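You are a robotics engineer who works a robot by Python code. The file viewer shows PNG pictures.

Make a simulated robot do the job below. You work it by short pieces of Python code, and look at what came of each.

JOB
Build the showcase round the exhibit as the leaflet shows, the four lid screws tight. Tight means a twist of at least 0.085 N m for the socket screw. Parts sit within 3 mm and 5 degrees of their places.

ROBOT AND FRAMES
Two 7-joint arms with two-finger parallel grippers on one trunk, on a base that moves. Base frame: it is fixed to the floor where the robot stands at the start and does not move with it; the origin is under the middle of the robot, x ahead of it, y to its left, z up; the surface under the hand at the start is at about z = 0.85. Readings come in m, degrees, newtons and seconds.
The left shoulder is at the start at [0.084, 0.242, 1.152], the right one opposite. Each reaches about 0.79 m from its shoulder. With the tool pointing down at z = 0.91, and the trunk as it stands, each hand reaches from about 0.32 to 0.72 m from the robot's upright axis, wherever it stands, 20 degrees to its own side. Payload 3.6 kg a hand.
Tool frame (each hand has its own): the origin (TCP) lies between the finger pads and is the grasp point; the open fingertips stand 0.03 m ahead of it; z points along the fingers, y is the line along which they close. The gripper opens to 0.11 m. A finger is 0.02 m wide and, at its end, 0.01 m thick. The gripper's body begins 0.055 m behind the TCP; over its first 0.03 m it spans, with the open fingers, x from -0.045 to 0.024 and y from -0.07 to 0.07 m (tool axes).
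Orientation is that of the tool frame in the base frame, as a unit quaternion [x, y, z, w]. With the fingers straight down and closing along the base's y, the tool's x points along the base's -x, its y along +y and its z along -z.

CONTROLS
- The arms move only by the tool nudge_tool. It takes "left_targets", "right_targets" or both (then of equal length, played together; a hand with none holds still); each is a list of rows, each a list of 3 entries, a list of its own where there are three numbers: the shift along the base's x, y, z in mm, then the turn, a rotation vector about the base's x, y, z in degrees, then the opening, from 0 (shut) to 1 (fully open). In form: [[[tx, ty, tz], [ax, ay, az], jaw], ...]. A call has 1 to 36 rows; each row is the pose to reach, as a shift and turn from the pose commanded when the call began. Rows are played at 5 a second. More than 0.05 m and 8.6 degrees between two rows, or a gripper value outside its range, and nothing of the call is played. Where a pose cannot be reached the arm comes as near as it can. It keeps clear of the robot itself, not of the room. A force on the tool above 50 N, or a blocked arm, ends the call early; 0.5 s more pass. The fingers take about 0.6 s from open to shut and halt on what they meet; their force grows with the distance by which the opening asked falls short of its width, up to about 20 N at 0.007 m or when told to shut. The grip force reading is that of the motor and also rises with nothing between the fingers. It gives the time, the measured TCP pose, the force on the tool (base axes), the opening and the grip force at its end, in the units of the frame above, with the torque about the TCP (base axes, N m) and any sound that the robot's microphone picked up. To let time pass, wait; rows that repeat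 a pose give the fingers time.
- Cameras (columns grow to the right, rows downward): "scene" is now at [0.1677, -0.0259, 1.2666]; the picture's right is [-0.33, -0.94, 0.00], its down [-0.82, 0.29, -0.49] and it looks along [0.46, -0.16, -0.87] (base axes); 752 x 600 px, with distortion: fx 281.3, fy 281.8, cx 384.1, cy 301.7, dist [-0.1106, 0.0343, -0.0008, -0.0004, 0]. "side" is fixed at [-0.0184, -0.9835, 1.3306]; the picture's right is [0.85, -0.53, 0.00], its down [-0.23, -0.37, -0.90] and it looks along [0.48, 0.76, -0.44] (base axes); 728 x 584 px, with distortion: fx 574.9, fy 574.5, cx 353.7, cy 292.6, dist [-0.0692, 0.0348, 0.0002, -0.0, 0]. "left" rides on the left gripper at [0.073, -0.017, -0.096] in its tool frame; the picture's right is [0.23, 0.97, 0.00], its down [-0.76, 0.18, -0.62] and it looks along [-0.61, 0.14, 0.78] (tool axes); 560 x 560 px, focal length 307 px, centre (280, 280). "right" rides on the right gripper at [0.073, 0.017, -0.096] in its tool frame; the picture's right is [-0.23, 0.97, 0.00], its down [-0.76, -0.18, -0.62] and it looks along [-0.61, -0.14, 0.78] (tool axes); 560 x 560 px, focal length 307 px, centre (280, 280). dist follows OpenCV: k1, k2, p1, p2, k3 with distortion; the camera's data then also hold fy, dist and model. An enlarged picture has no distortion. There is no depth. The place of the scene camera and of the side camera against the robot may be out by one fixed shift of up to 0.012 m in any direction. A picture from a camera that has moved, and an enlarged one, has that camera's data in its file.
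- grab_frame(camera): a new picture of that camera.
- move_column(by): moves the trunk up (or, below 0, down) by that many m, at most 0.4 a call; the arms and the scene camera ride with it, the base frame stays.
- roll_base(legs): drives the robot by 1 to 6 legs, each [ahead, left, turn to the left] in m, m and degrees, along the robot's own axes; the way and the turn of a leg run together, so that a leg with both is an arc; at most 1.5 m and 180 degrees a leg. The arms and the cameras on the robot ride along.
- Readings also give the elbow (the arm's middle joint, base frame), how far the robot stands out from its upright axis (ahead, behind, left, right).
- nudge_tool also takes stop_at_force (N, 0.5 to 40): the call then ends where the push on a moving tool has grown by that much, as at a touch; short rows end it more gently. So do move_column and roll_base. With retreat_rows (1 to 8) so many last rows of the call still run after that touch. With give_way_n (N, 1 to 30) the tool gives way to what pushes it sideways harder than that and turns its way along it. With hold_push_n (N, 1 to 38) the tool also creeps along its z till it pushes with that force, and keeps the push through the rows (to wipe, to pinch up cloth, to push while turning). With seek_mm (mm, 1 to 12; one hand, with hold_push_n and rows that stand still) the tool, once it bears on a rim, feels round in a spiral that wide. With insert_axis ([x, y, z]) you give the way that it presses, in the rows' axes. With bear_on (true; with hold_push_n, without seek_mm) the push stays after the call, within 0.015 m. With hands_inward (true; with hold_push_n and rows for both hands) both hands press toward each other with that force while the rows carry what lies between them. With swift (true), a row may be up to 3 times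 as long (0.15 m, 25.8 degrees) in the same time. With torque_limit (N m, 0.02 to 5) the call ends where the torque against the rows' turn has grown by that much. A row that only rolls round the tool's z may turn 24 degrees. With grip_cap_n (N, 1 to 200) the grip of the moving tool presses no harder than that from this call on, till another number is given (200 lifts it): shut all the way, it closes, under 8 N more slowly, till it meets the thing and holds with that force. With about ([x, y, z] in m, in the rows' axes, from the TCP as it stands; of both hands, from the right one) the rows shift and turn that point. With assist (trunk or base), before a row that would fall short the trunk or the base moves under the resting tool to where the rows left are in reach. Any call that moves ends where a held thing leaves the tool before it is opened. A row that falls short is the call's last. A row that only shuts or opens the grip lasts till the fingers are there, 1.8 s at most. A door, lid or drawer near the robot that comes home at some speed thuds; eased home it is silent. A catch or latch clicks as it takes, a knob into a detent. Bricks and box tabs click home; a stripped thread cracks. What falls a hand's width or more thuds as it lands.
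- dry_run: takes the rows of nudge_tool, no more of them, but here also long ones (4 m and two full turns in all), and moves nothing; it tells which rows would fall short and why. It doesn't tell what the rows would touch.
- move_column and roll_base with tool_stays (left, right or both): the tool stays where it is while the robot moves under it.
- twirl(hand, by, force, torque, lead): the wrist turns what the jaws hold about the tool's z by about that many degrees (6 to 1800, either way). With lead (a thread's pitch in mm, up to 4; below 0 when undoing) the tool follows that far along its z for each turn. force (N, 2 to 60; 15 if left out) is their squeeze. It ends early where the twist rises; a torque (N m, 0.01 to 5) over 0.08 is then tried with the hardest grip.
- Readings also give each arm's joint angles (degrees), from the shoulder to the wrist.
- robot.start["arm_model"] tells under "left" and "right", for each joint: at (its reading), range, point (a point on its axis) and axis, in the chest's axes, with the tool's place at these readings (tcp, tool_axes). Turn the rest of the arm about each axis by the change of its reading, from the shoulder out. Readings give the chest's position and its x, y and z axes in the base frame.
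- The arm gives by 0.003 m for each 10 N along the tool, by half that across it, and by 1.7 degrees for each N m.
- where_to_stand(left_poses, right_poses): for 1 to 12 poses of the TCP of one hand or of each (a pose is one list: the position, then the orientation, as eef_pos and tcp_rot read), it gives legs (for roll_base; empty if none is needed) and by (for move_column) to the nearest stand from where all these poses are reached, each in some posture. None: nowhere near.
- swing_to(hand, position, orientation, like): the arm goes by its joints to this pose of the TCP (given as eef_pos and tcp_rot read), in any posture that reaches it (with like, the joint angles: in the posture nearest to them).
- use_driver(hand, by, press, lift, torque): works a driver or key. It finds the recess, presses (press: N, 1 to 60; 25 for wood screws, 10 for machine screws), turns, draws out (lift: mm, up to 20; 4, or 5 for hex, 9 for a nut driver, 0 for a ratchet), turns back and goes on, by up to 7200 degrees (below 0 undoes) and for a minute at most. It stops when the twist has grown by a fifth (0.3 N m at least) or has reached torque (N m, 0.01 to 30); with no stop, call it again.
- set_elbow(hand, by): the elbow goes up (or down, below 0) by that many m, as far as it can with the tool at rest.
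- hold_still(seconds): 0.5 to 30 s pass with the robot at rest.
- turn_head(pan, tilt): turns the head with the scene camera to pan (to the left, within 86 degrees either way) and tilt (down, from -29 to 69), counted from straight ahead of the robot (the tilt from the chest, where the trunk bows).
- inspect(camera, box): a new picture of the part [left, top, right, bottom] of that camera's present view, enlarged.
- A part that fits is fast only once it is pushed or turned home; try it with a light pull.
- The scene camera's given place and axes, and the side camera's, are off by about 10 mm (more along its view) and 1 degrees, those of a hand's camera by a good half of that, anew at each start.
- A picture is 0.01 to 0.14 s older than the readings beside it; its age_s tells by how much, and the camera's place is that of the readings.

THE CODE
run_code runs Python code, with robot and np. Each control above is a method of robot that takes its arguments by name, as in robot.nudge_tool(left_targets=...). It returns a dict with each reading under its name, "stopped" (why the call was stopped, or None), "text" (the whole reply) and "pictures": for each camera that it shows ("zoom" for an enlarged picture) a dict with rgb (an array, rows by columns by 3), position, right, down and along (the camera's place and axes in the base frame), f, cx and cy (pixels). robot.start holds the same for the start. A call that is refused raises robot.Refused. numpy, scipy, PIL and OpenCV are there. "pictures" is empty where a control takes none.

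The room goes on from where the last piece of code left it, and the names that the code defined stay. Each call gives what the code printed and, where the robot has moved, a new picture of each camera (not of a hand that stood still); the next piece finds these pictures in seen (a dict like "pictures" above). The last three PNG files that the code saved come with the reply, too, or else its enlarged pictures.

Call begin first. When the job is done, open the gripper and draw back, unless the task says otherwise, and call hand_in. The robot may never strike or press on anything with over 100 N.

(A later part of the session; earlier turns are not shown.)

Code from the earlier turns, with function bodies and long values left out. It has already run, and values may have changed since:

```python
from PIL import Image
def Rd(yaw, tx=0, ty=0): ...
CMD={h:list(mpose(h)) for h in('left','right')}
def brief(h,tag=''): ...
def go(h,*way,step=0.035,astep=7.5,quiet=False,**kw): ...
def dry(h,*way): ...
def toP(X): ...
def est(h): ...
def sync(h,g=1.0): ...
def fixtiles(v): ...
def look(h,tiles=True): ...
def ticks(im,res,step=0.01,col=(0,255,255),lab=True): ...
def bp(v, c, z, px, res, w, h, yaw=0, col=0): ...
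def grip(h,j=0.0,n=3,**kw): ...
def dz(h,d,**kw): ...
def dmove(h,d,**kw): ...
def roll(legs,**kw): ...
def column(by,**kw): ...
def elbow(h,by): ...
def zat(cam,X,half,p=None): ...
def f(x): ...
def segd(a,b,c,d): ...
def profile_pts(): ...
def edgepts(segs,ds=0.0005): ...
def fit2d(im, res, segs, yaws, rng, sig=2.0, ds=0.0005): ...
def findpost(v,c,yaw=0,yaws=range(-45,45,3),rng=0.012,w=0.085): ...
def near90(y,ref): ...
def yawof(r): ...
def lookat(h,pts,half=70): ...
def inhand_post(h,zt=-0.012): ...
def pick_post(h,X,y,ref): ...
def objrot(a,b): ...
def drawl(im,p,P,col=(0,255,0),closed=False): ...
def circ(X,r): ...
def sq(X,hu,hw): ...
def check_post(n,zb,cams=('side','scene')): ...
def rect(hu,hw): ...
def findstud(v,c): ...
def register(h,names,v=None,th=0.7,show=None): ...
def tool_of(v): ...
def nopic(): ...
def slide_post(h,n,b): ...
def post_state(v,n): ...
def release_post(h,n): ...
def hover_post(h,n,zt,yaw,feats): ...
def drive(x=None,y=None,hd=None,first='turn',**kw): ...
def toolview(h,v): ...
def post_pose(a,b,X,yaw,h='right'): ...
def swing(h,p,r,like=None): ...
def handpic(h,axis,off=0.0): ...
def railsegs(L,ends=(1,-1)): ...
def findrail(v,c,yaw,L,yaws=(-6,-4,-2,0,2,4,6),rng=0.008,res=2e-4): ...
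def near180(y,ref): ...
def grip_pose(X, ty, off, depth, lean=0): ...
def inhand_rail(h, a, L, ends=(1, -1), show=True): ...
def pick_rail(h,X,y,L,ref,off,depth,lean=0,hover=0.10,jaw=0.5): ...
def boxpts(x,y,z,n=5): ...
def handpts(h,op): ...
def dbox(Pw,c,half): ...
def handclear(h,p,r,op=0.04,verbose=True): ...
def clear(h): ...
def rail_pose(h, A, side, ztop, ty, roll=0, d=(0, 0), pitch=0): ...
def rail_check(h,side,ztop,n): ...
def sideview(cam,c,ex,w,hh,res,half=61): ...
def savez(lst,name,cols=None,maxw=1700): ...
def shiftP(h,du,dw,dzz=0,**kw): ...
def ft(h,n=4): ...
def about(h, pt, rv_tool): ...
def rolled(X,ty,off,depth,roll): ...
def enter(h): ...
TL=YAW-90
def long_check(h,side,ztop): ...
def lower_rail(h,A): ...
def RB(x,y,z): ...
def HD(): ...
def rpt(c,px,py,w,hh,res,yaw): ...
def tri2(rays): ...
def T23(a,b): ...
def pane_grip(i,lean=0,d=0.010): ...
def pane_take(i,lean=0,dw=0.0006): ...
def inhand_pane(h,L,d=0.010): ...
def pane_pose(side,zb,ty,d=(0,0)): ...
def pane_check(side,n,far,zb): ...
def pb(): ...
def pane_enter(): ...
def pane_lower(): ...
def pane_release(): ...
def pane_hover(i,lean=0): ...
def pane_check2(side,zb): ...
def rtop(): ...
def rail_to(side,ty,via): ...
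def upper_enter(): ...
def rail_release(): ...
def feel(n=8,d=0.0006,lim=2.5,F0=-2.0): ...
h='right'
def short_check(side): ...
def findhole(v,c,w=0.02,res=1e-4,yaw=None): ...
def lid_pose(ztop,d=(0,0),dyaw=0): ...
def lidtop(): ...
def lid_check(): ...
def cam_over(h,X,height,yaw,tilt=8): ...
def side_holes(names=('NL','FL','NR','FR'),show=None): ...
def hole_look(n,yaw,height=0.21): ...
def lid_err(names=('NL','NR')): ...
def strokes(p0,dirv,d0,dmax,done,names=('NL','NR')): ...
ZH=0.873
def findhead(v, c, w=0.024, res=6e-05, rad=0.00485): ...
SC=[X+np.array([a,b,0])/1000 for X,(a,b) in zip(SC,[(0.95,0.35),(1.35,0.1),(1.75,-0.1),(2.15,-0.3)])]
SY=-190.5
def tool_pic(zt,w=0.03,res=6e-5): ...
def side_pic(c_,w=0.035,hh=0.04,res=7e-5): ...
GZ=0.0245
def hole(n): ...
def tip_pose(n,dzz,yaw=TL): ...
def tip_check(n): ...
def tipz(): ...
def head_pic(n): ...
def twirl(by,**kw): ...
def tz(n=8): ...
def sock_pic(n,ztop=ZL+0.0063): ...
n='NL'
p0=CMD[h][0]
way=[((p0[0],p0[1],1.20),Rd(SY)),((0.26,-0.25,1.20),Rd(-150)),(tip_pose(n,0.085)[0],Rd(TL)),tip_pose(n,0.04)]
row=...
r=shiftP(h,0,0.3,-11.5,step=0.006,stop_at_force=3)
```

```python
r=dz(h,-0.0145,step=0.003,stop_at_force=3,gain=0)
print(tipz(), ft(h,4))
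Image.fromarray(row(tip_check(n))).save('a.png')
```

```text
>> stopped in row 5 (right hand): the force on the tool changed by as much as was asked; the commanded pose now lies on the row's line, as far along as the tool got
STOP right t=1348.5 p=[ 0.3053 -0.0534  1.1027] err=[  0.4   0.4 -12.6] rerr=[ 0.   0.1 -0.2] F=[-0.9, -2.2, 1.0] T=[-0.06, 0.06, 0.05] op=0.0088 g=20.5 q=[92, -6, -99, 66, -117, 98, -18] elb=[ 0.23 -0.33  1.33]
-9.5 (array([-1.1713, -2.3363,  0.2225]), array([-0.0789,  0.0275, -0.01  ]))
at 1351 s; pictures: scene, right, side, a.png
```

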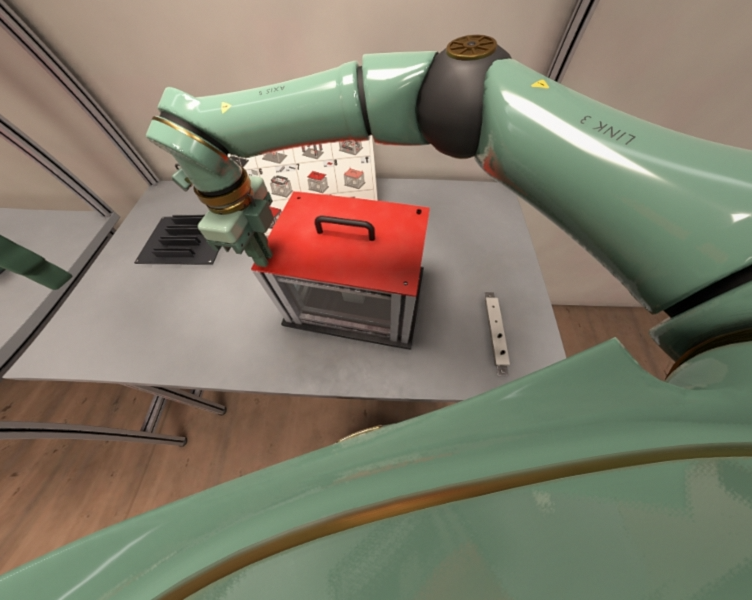

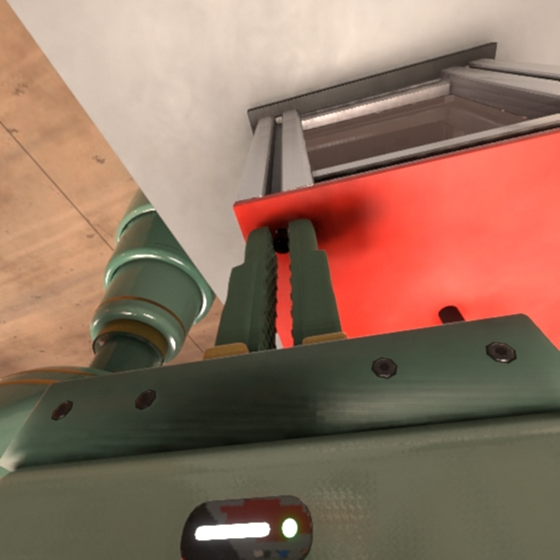

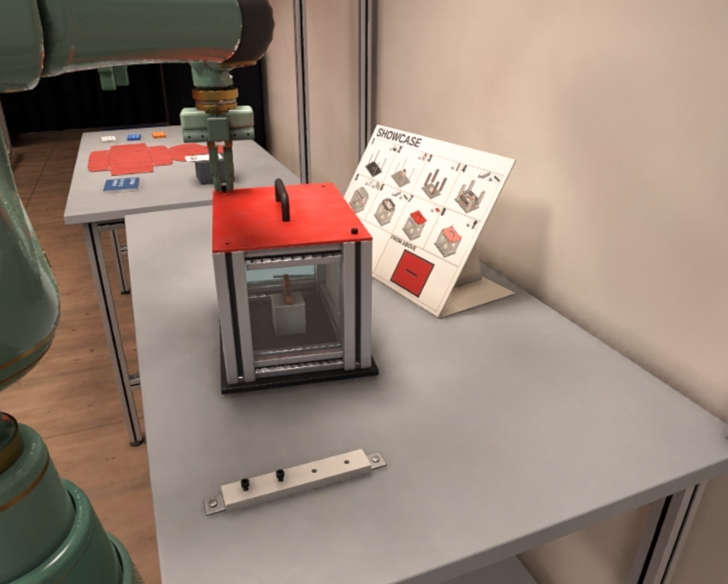

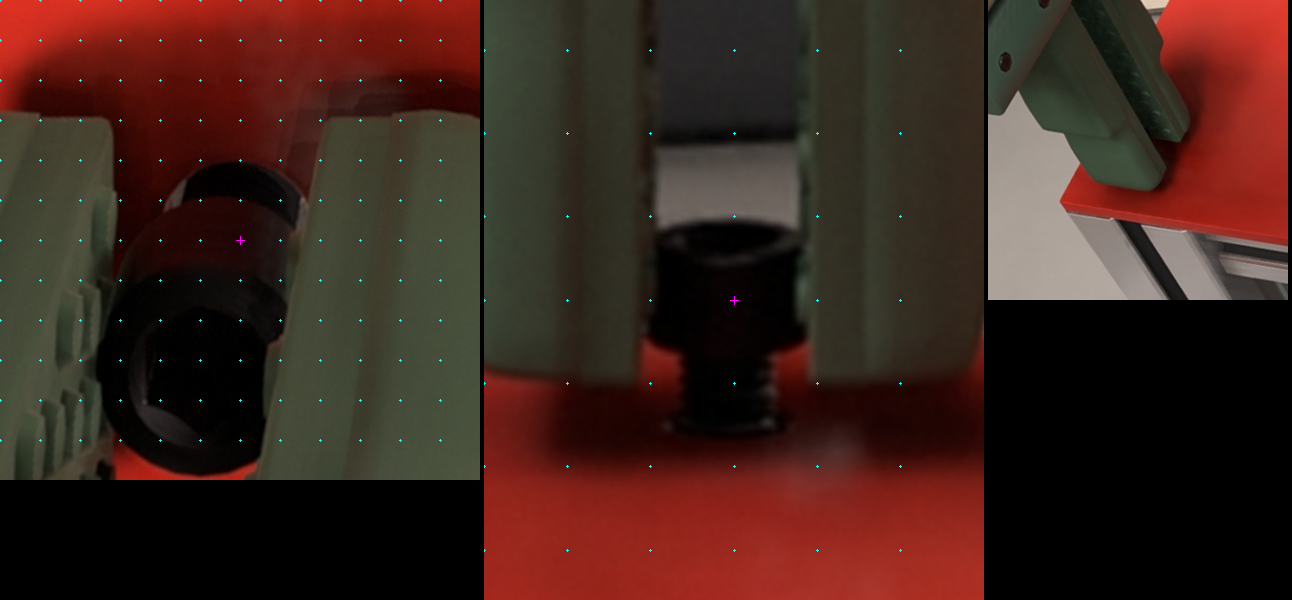

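```python
r=shiftP(h,0,-0.5,-1.2,step=0.001,stop_at_force=3)
print(tipz(), ft(h,4))
Image.fromarray(row(tip_check(n))).save('a.png')
```

```text
>> stopped in row 2 (right hand): the force on the tool changed by as much as was asked; the commanded pose now lies on the row's line, as far along as the tool got
STOP right t=1351.8 p=[ 0.3053 -0.0535  1.1027] err=[0.1 0.4 0.2] rerr=[-0.1 -0.1  0. ] F=[-0.8, -0.6, 1.2] T=[-0.02, 0.02, 0.02] op=0.0088 g=20.2 q=[92, -6, -99, 66, -117, 98, -18] elb=[ 0.23 -0.33  1.33]
-9.5 (array([-0.6946, -0.923 ,  1.0575]), array([-0.0301,  0.0025,  0.0025]))
at 1354 s; pictures: scene, side, a.png
```

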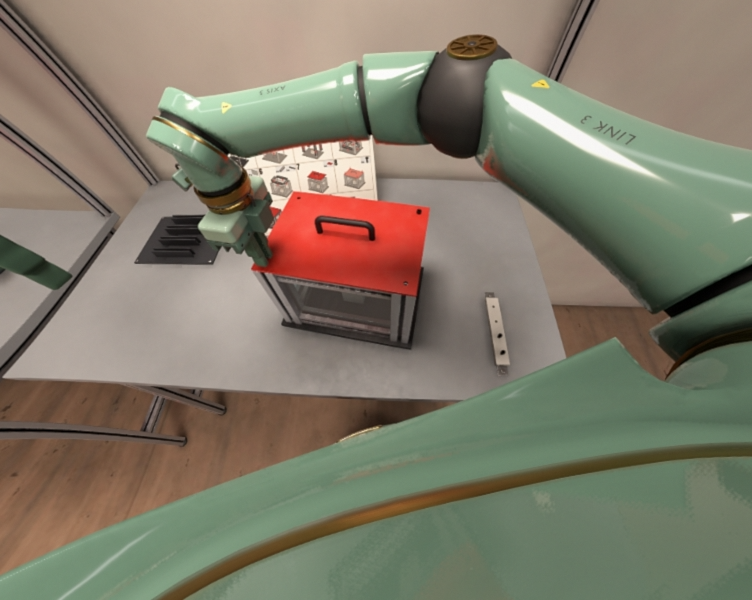

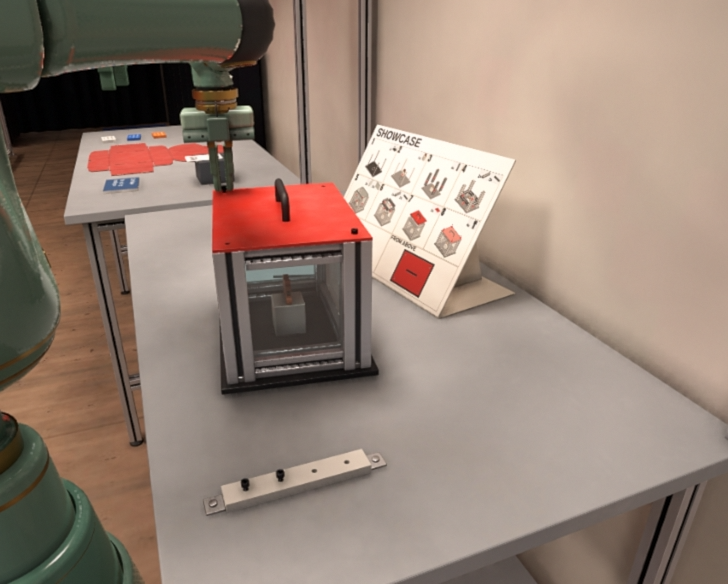

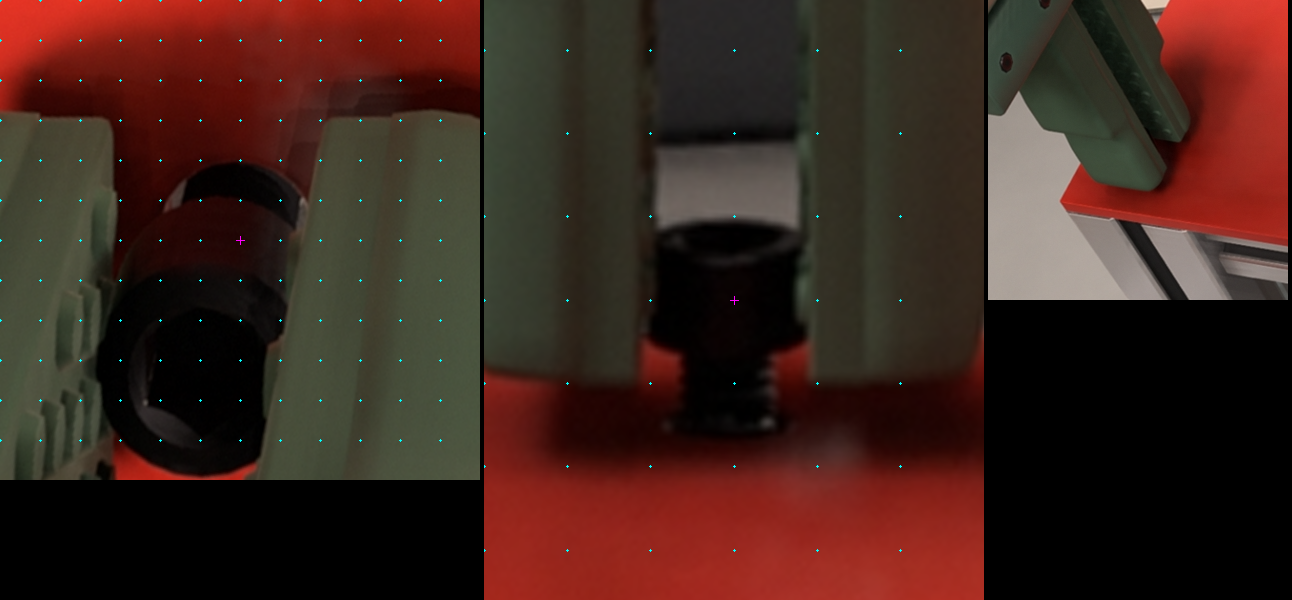

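```python
r=twirl(720,force=15,lead=1.0); brief(h); print(tipz())
Image.fromarray(row(head_pic(n))).save('a.png')
```

```text
TWIRL: ['clock: 1388.7', 'fingers rolled: 720.0', 'strokes: 5'] | stopped: None
right t=1388.7 p=[ 0.3056 -0.054   1.0995] err=[-0.3 -0.3 -0.3] rerr=[ 0.  0. -0.] F=[1.0, 0.1, 0.3] T=[-0.03, 0.03, -0.01] op=0.0156 g=0.0 q=[92, -6, -98, 65, -118, 99, 161] elb=[ 0.23 -0.33  1.33]
-12.2
at 1389 s; pictures: scene, right, side, a.png
```

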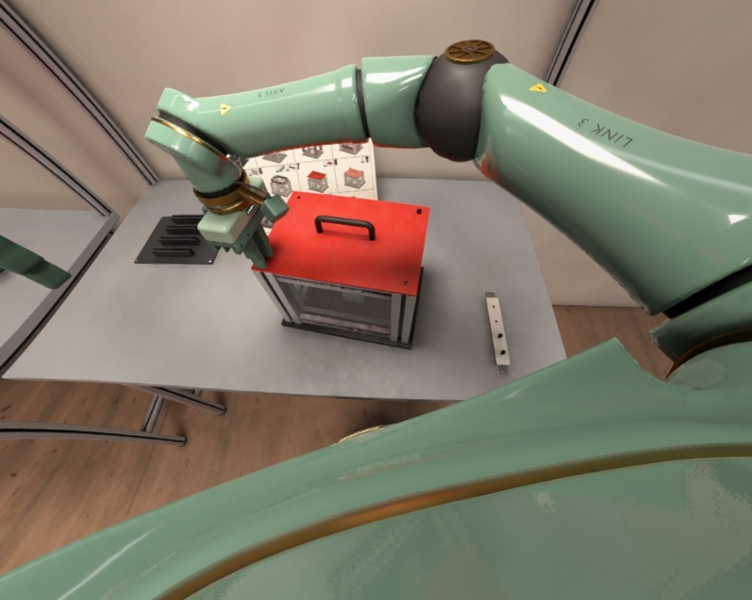

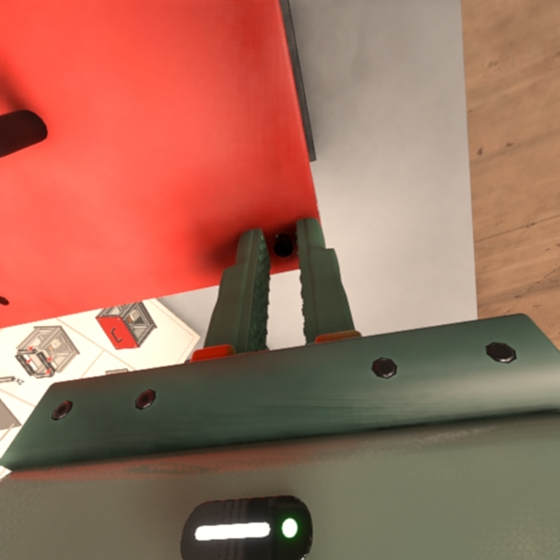

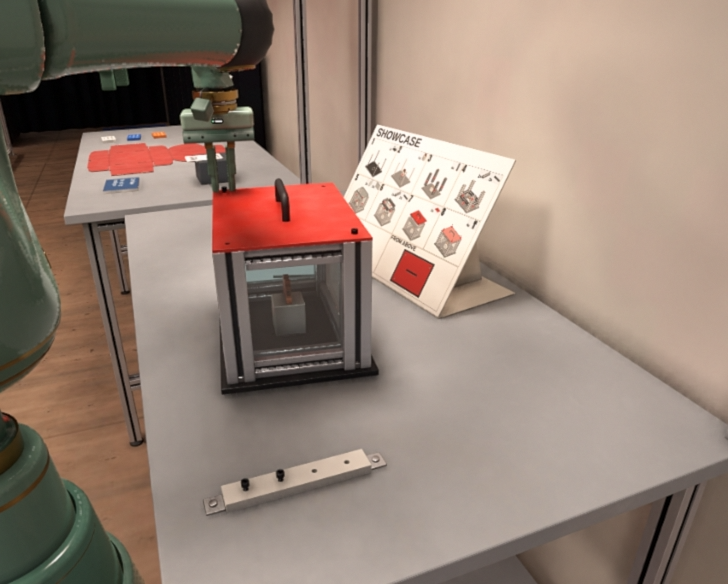

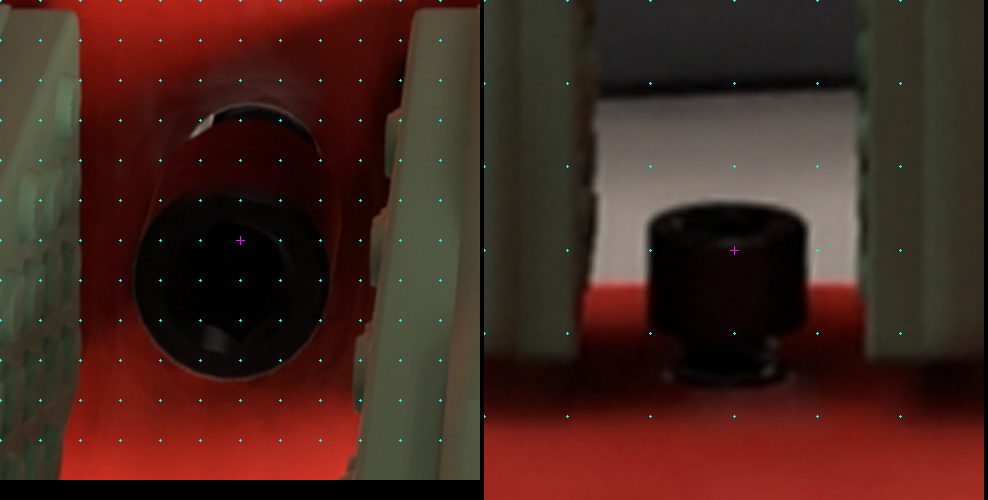

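```python
r=twirl(1080,force=15,lead=1.0); brief(h); print(tipz())
Image.fromarray(row(head_pic(n))).save('a.png')
```

```text
TWIRL: ['clock: 1448.6', 'fingers rolled: 1070.0', 'strokes: 7'] | stopped: None
right t=1448.6 p=[ 0.3052 -0.0519  1.0973] err=[-0.7  0.1  0.2] rerr=[ 0.  0. -0.] F=[0.1, -1.1, 1.0] T=[-0.05, 0.03, 0.03] op=0.0157 g=0.0 q=[98, -8, -109, 65, -103, 90, 155] elb=[ 0.23 -0.32  1.36]
-14.9
at 1449 s; pictures: scene, right, side, a.png
```

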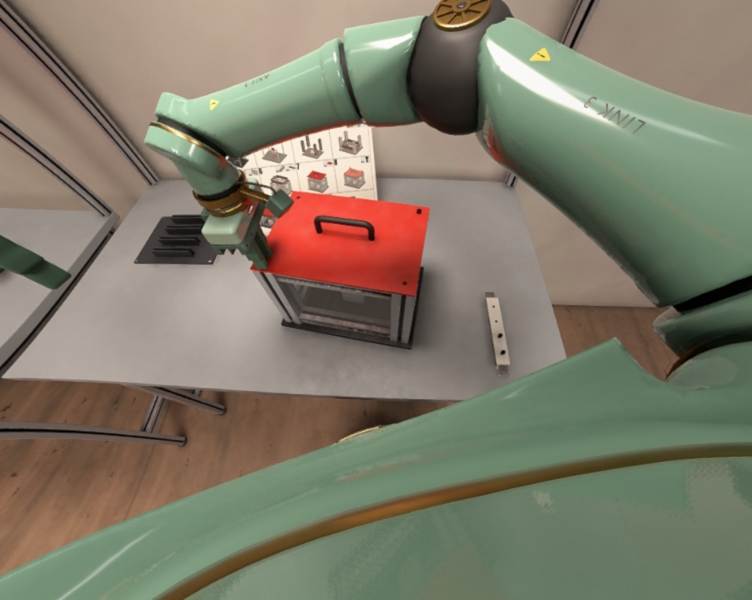

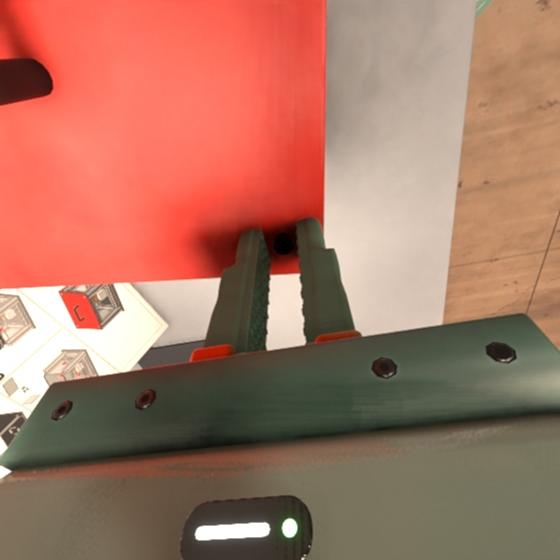

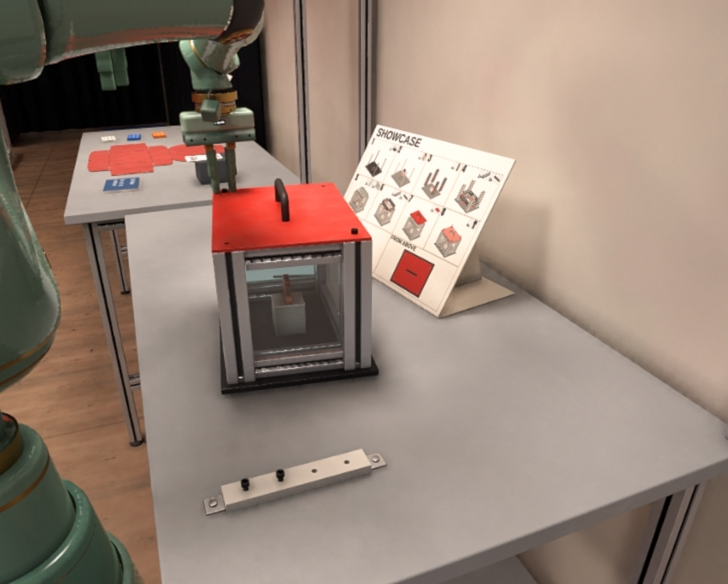

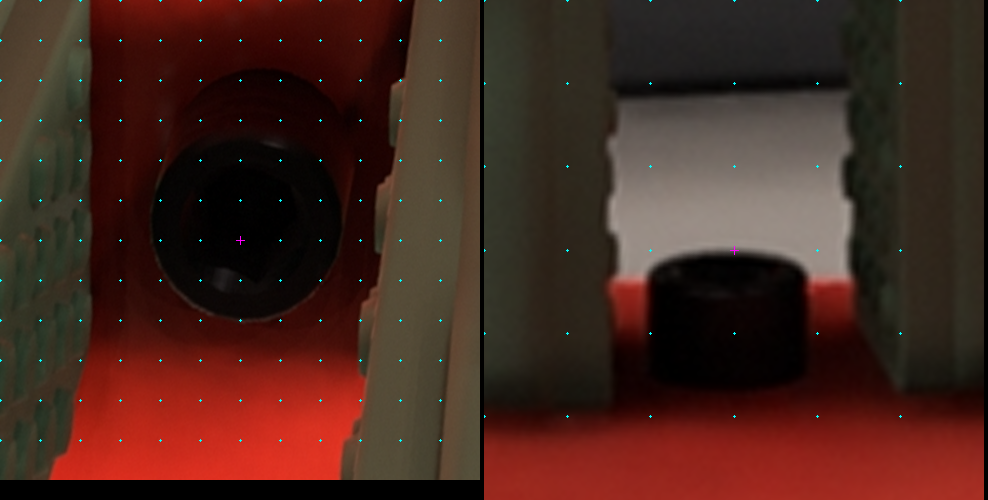

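```python
grip(h,0.2,2)
r=dz(h,0.02,stop_at_force=6,step=0.01)
i=2
OFF=np.array([-0.0010,0.0008,0.0006])
p1=SC[i]+OFF+[0,0,GZ+0.03]
p0=CMD[h][0]
def yawof(r):
    x=r.apply([-1,0,0]); return np.degrees(np.arctan2(x[1],x[0]))
y0=yawof(CMD[h][1]); y0=y0-360 if y0>-20 else y0; print(y0)
way=[((p0[0],p0[1],1.19),Rd(y0)),((0.26,-0.25,1.19),Rd((y0+SY)/2)),((p1[0]+0.02,p1[1],1.17),Rd(SY)),(p1,Rd(SY),0.2)]
dry(h,*way)
r=go(h,*way)
if not r['bad']:
    r=go(h,(SC[i]+OFF+[0,0,GZ],Rd(SY),0.2),stop_at_force=4,step=0.01,gain=0)
    b,_=tool_pic(est(h)[0][2]-ZH)
    print(est(h)[0]-SC[i])
    Image.fromarray(b).save('a.png')
```

```text
right t=1449.4 p=[ 0.305  -0.0518  1.0973] err=[-0.9  0.2  0.2] rerr=[-0.2  0.1 -0. ] F=[0.8, -1.4, 1.8] T=[-0.01, -0.01, 0.06] op=0.0214 g=0.0 q=[98, -8, -109, 65, -103, 90, 155] elb=[ 0.23 -0.32  1.36]
right t=1450.7 p=[ 0.3038 -0.0519  1.1175] err=[-2.1  0.1  0.4] rerr=[-0. -0. -0.] F=[-0.5, 0.0, 0.8] T=[0.0, 0.03, -0.02] op=0.0218 g=0.1 q=[100, -8, -108, 66, -102, 92, 154] elb=[ 0.23 -0.32  1.37]
-281.0296301318712
every row is in reach
right t=1456.2 p=[ 0.1747 -0.5101  0.9284] err=[-1.3 -0.2  0.3] rerr=[0.  0.  0.1] F=[-0.1, 0.4, 0.5] T=[-0.02, -0.01, 0.01] op=0.0218 g=0.0 q=[84, 76, -130, 127, -143, 64, 67] elb=[ 0.09 -0.72  1.3 ]
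right t=1457.9 p=[ 0.1753 -0.5107  0.8984] err=[-0.7 -0.8  0.3] rerr=[-0.  -0.1  0.2] F=[0.6, 0.2, 0.4] T=[-0.04, 0.01, -0.02] op=0.0218 g=0.1 q=[76, 73, -126, 122, -145, 60, 69] elb=[ 0.1  -0.71  1.28]
[-0.0016 -0.0002  0.0249]
at 1458 s; pictures: scene, right, side, a.png
```

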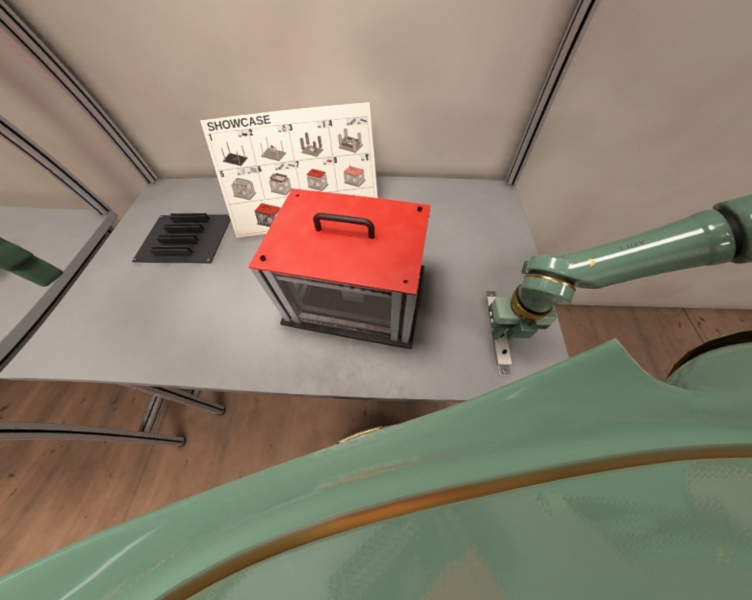

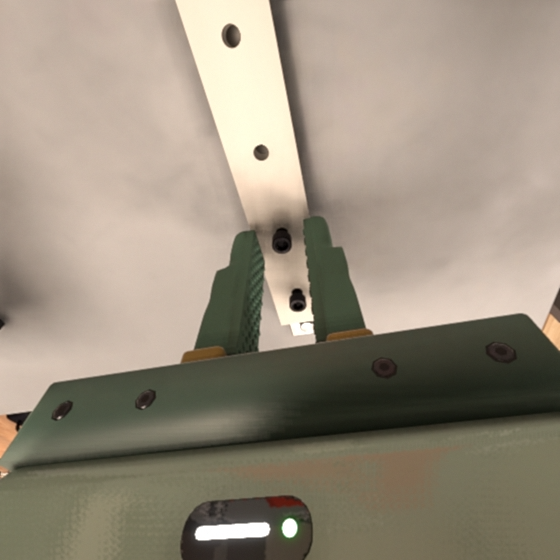

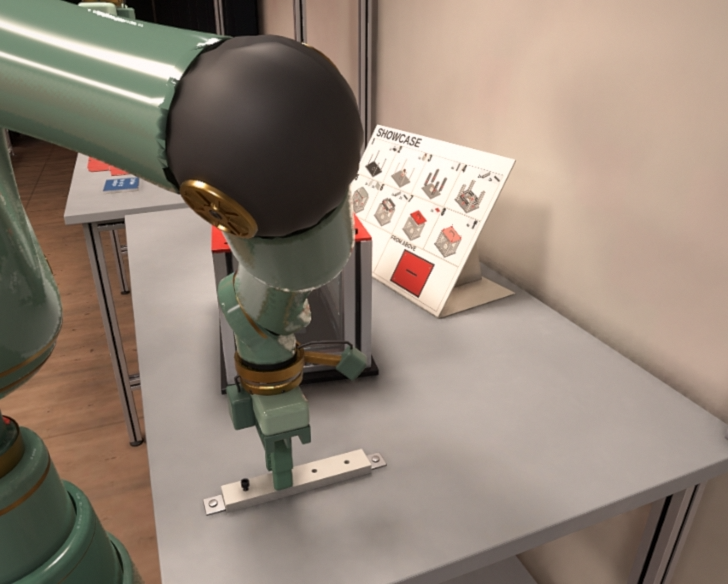

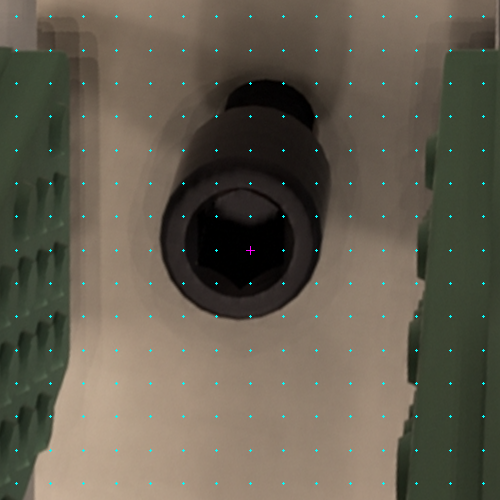

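```python
grip(h,0.0,4)
r=dz(h,0.018,stop_at_force=6,step=0.006,gain=0)
if not r['bad']:
    r=dz(h,0.02,gain=0)
    a,_=tool_pic(0.025,0.03); b,_=tool_pic(0.0465,0.03)
    Image.fromarray(np.hstack([a,b])).save('a.png')
    n='NR'; p0=CMD[h][0]
    way=[((p0[0],p0[1],1.16),Rd(SY)),((0.22,-0.36,1.16),Rd(-150)),tip_pose(n,0.04)]
    dry(h,*way)
```

```text
right t=1459.0 p=[ 0.1746 -0.5107  0.8972] err=[-1.4 -0.8 -0.9] rerr=[-0.  -0.1  0.2] F=[-0.3, -0.1, 0.6] T=[0.0, 0.03, -0.03] op=0.0085 g=20.5 q=[76, 73, -126, 122, -145, 60, 70] elb=[ 0.1  -0.71  1.28]
right t=1460.1 p=[ 0.1752 -0.511   0.9158] err=[-0.8 -1.1 -0.3] rerr=[-0.  -0.1  0.1] F=[0.4, 0.1, -0.1] T=[-0.03, -0.02, 0.03] op=0.0085 g=20.1 q=[78, 75, -125, 125, -144, 64, 67] elb=[ 0.09 -0.72  1.29]
right t=1460.9 p=[ 0.176  -0.5098  0.9359] err=[ 0.   0.1 -0.2] rerr=[-0.  -0.1  0.2] F=[0.1, -0.3, -0.3] T=[0.02, 0.0, 0.02] op=0.0085 g=20.0 q=[81, 78, -124, 128, -143, 67, 64] elb=[ 0.08 -0.73  1.3 ]
every row is in reach
at 1461 s; pictures: scene, right, side, a.png
```

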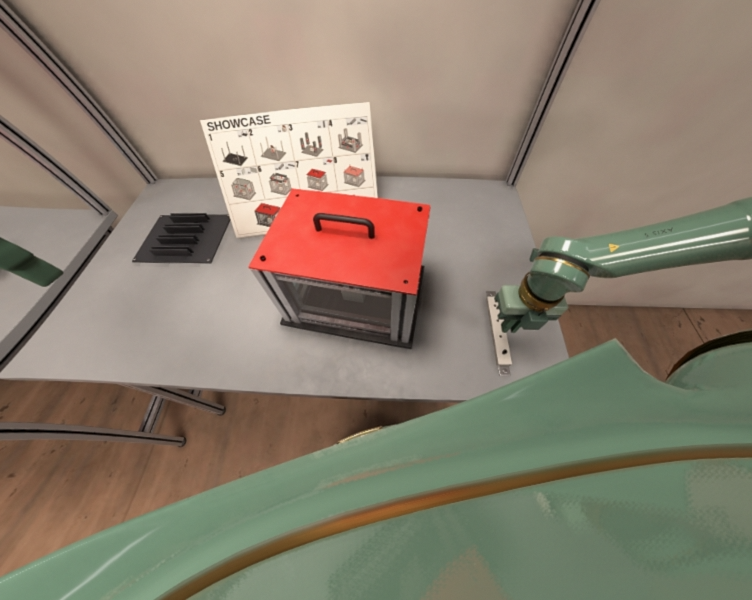

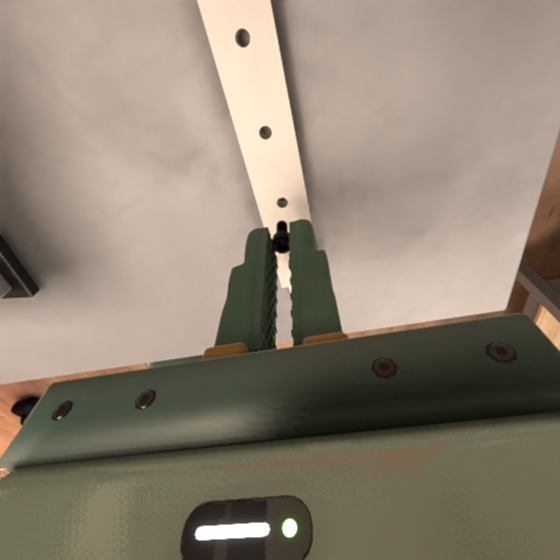

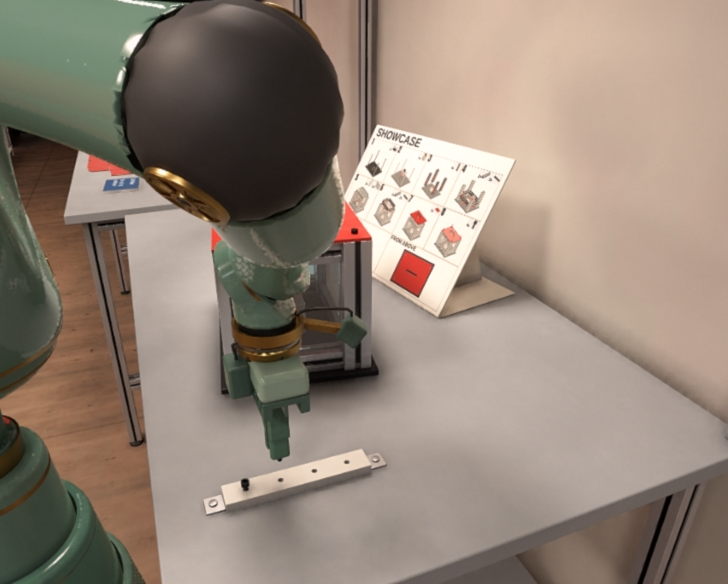

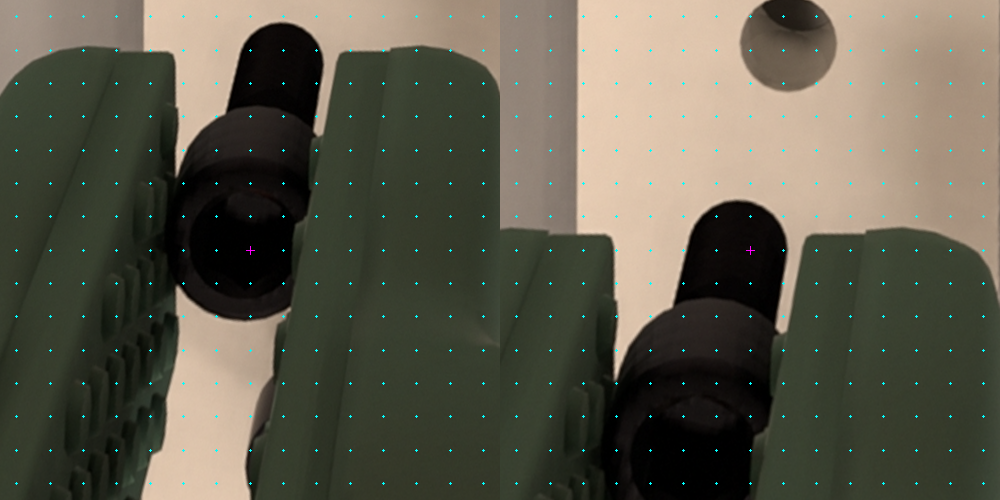

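```python
ST=np.array([0.0003,-0.0007,0.0465])
way=[((p0[0],p0[1],1.16),Rd(SY)),((0.22,-0.36,1.16),Rd(-150)),tip_pose(n,0.04)]
r=go(h,*way)
if not r['bad']:
    go(h,tip_pose(n,0.015),step=0.01,stop_at_force=4)
    Image.fromarray(row(tip_check(n))).save('a.png'); print(tipz())
```

```text
right t=1465.3 p=[ 0.2204 -0.2887  1.1519] err=[-0.9  0.2 -0.6] rerr=[-0.1  0.2 -0.3] F=[0.5, 0.1, -0.1] T=[0.01, 0.0, -0.03] op=0.0085 g=19.8 q=[102, 40, -99, 127, -117, 100, -5] elb=[ 0.22 -0.58  1.38]
right t=1466.8 p=[ 0.2205 -0.2893  1.1283] err=[-0.8 -0.4  0.8] rerr=[-0.3 -0.2  0.1] F=[0.3, 0.5, -0.5] T=[0.0, 0.01, 0.0] op=0.0085 g=19.5 q=[99, 40, -101, 127, -120, 98, -3] elb=[ 0.23 -0.57  1.36]
15.9
at 1467 s; pictures: scene, right, side, a.png
```

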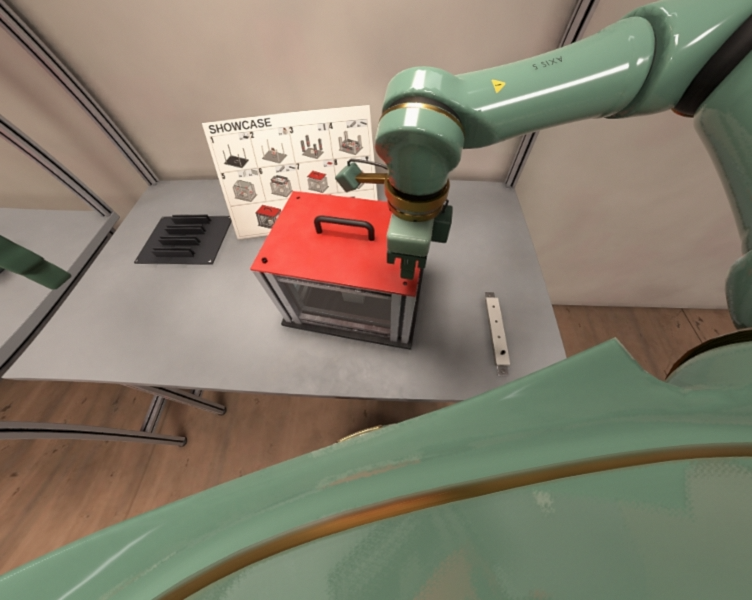

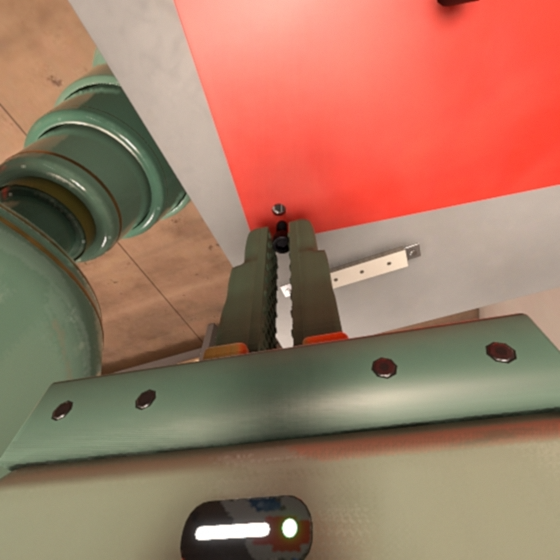

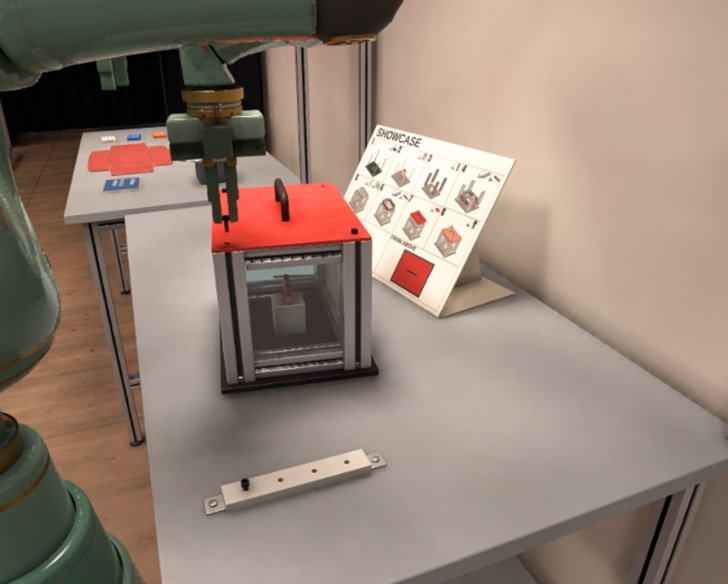

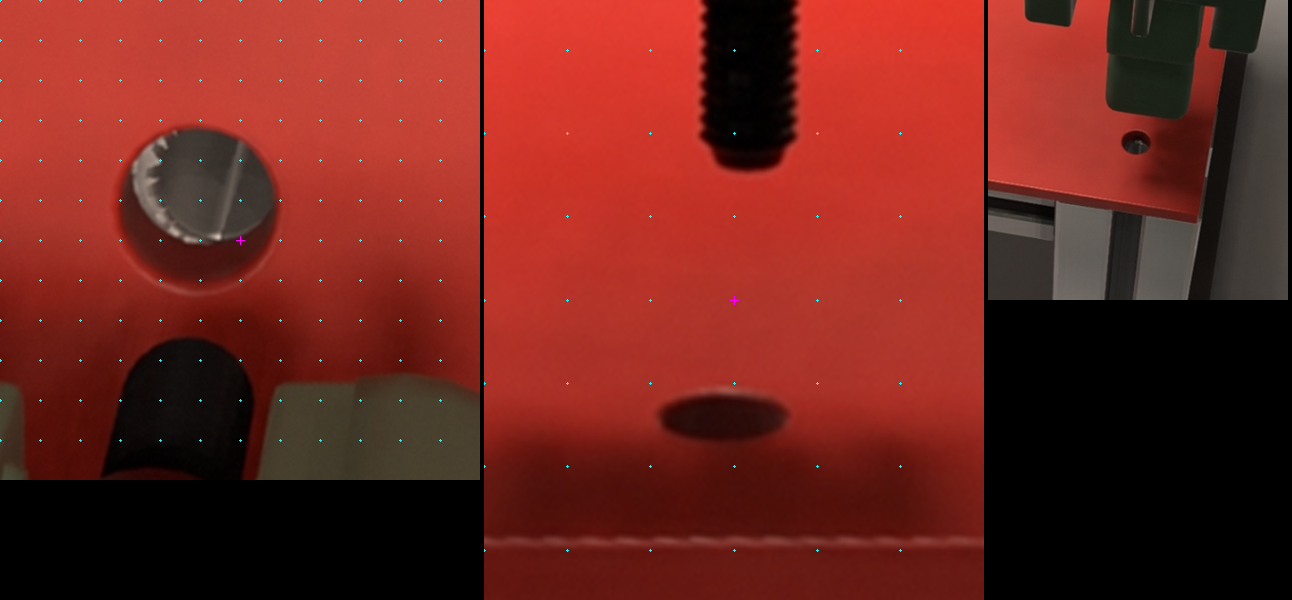

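```python
r=shiftP(h,-1.4,1.0,-12.5,step=0.006,stop_at_force=3)
Image.fromarray(row(tip_check(n))).save('a.png'); print(tipz())
```

```text
right t=1467.8 p=[ 0.2209 -0.2881  1.1152] err=[ 0.7 -0.4 -0.1] rerr=[-0.2 -0.1  0.1] F=[0.0, 0.9, -0.4] T=[0.04, 0.03, 0.03] op=0.0085 g=19.8 q=[98, 39, -102, 127, -122, 97, -2] elb=[ 0.23 -0.57  1.35]
2.4
at 1468 s; pictures: scene, right, side, a.png
```

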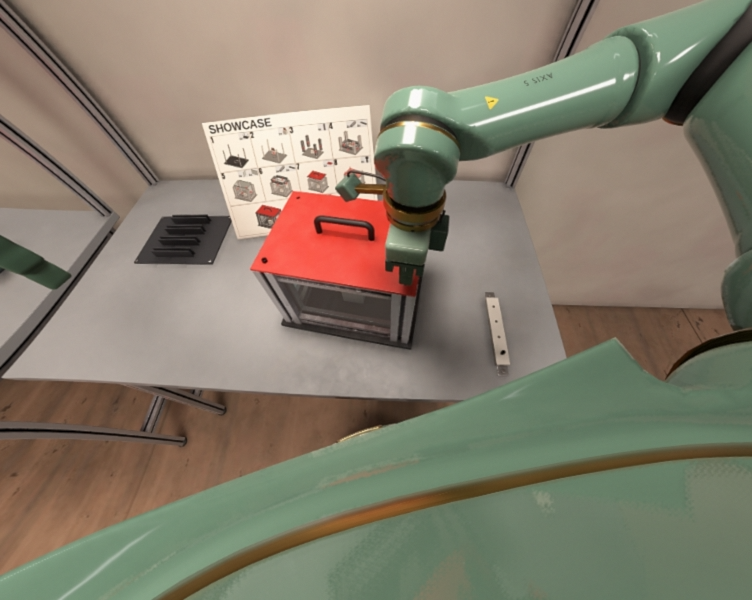

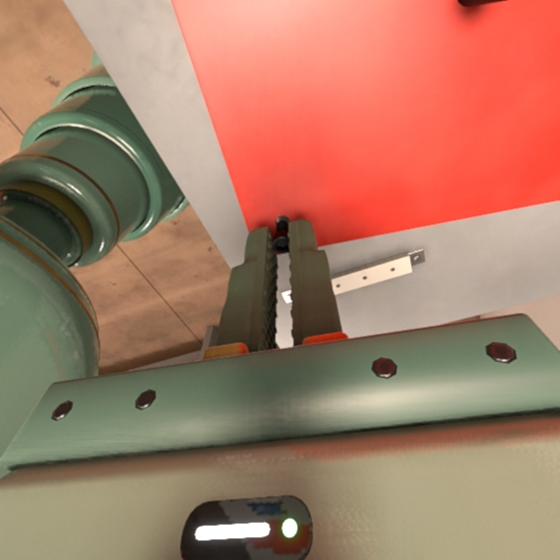

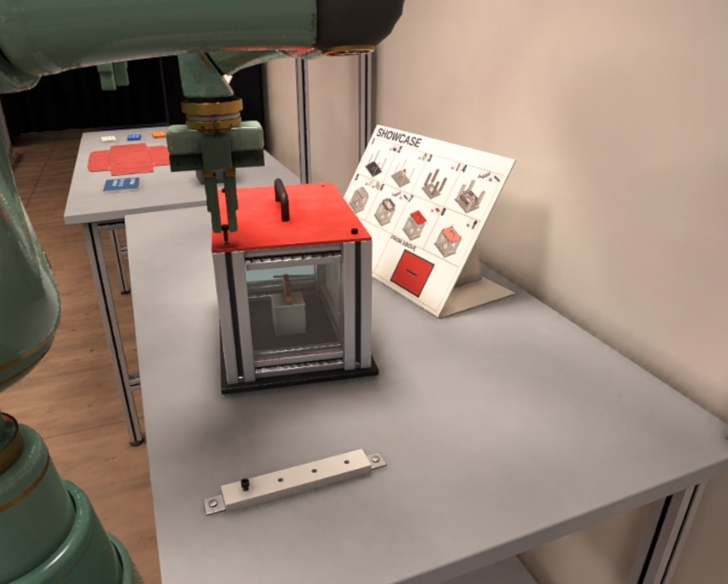

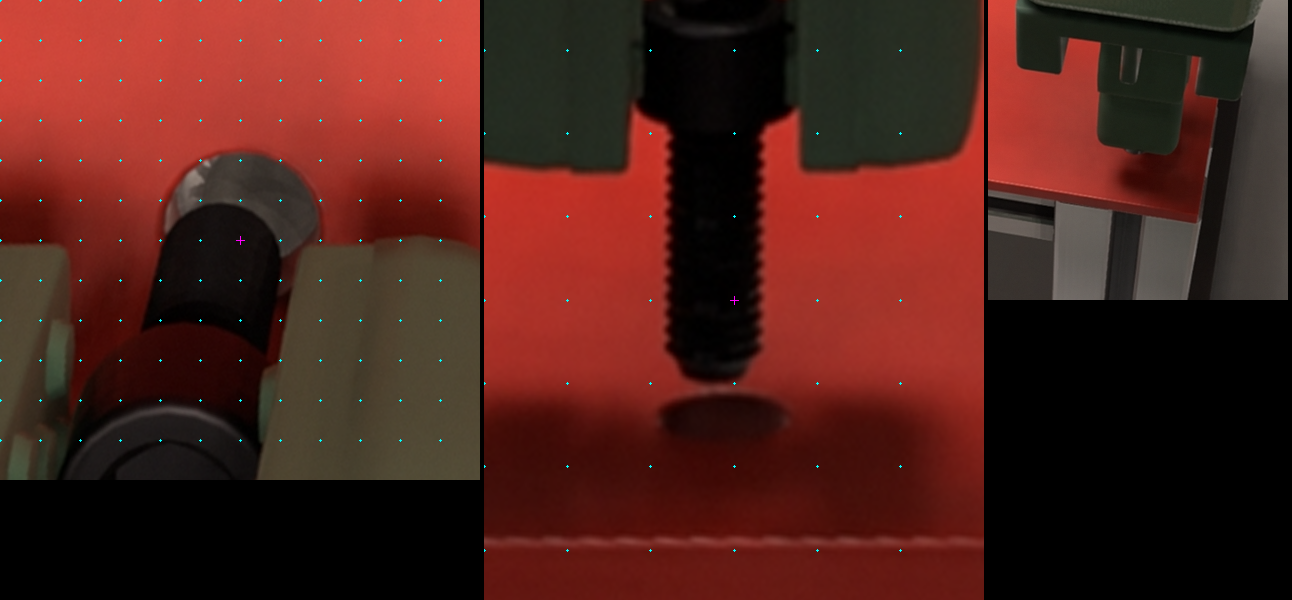

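```python
r=shiftP(h,0.4,0,-14.5,step=0.003,stop_at_force=3)
print(tipz(), ft(h,4))
Image.fromarray(row(tip_check(n))).save('a.png')
```

```text
>> stopped in row 5 (right hand): the force on the tool changed by as much as was asked; the commanded pose now lies on the row's line, as far along as the tool got
STOP right t=1469.3 p=[ 0.221  -0.2875  1.1066] err=[ 0.8  0.2 -8.7] rerr=[-0.2 -0.1  0. ] F=[0.2, 0.3, 1.2] T=[0.01, -0.01, 0.01] op=0.0085 g=20.1 q=[97, 39, -103, 127, -123, 96, -2] elb=[ 0.23 -0.57  1.35]
-5.9 (array([-0.2594, -0.3955,  1.205 ]), array([-0.0059,  0.0165,  0.01  ]))
at 1471 s; pictures: scene, right, side, a.png
```

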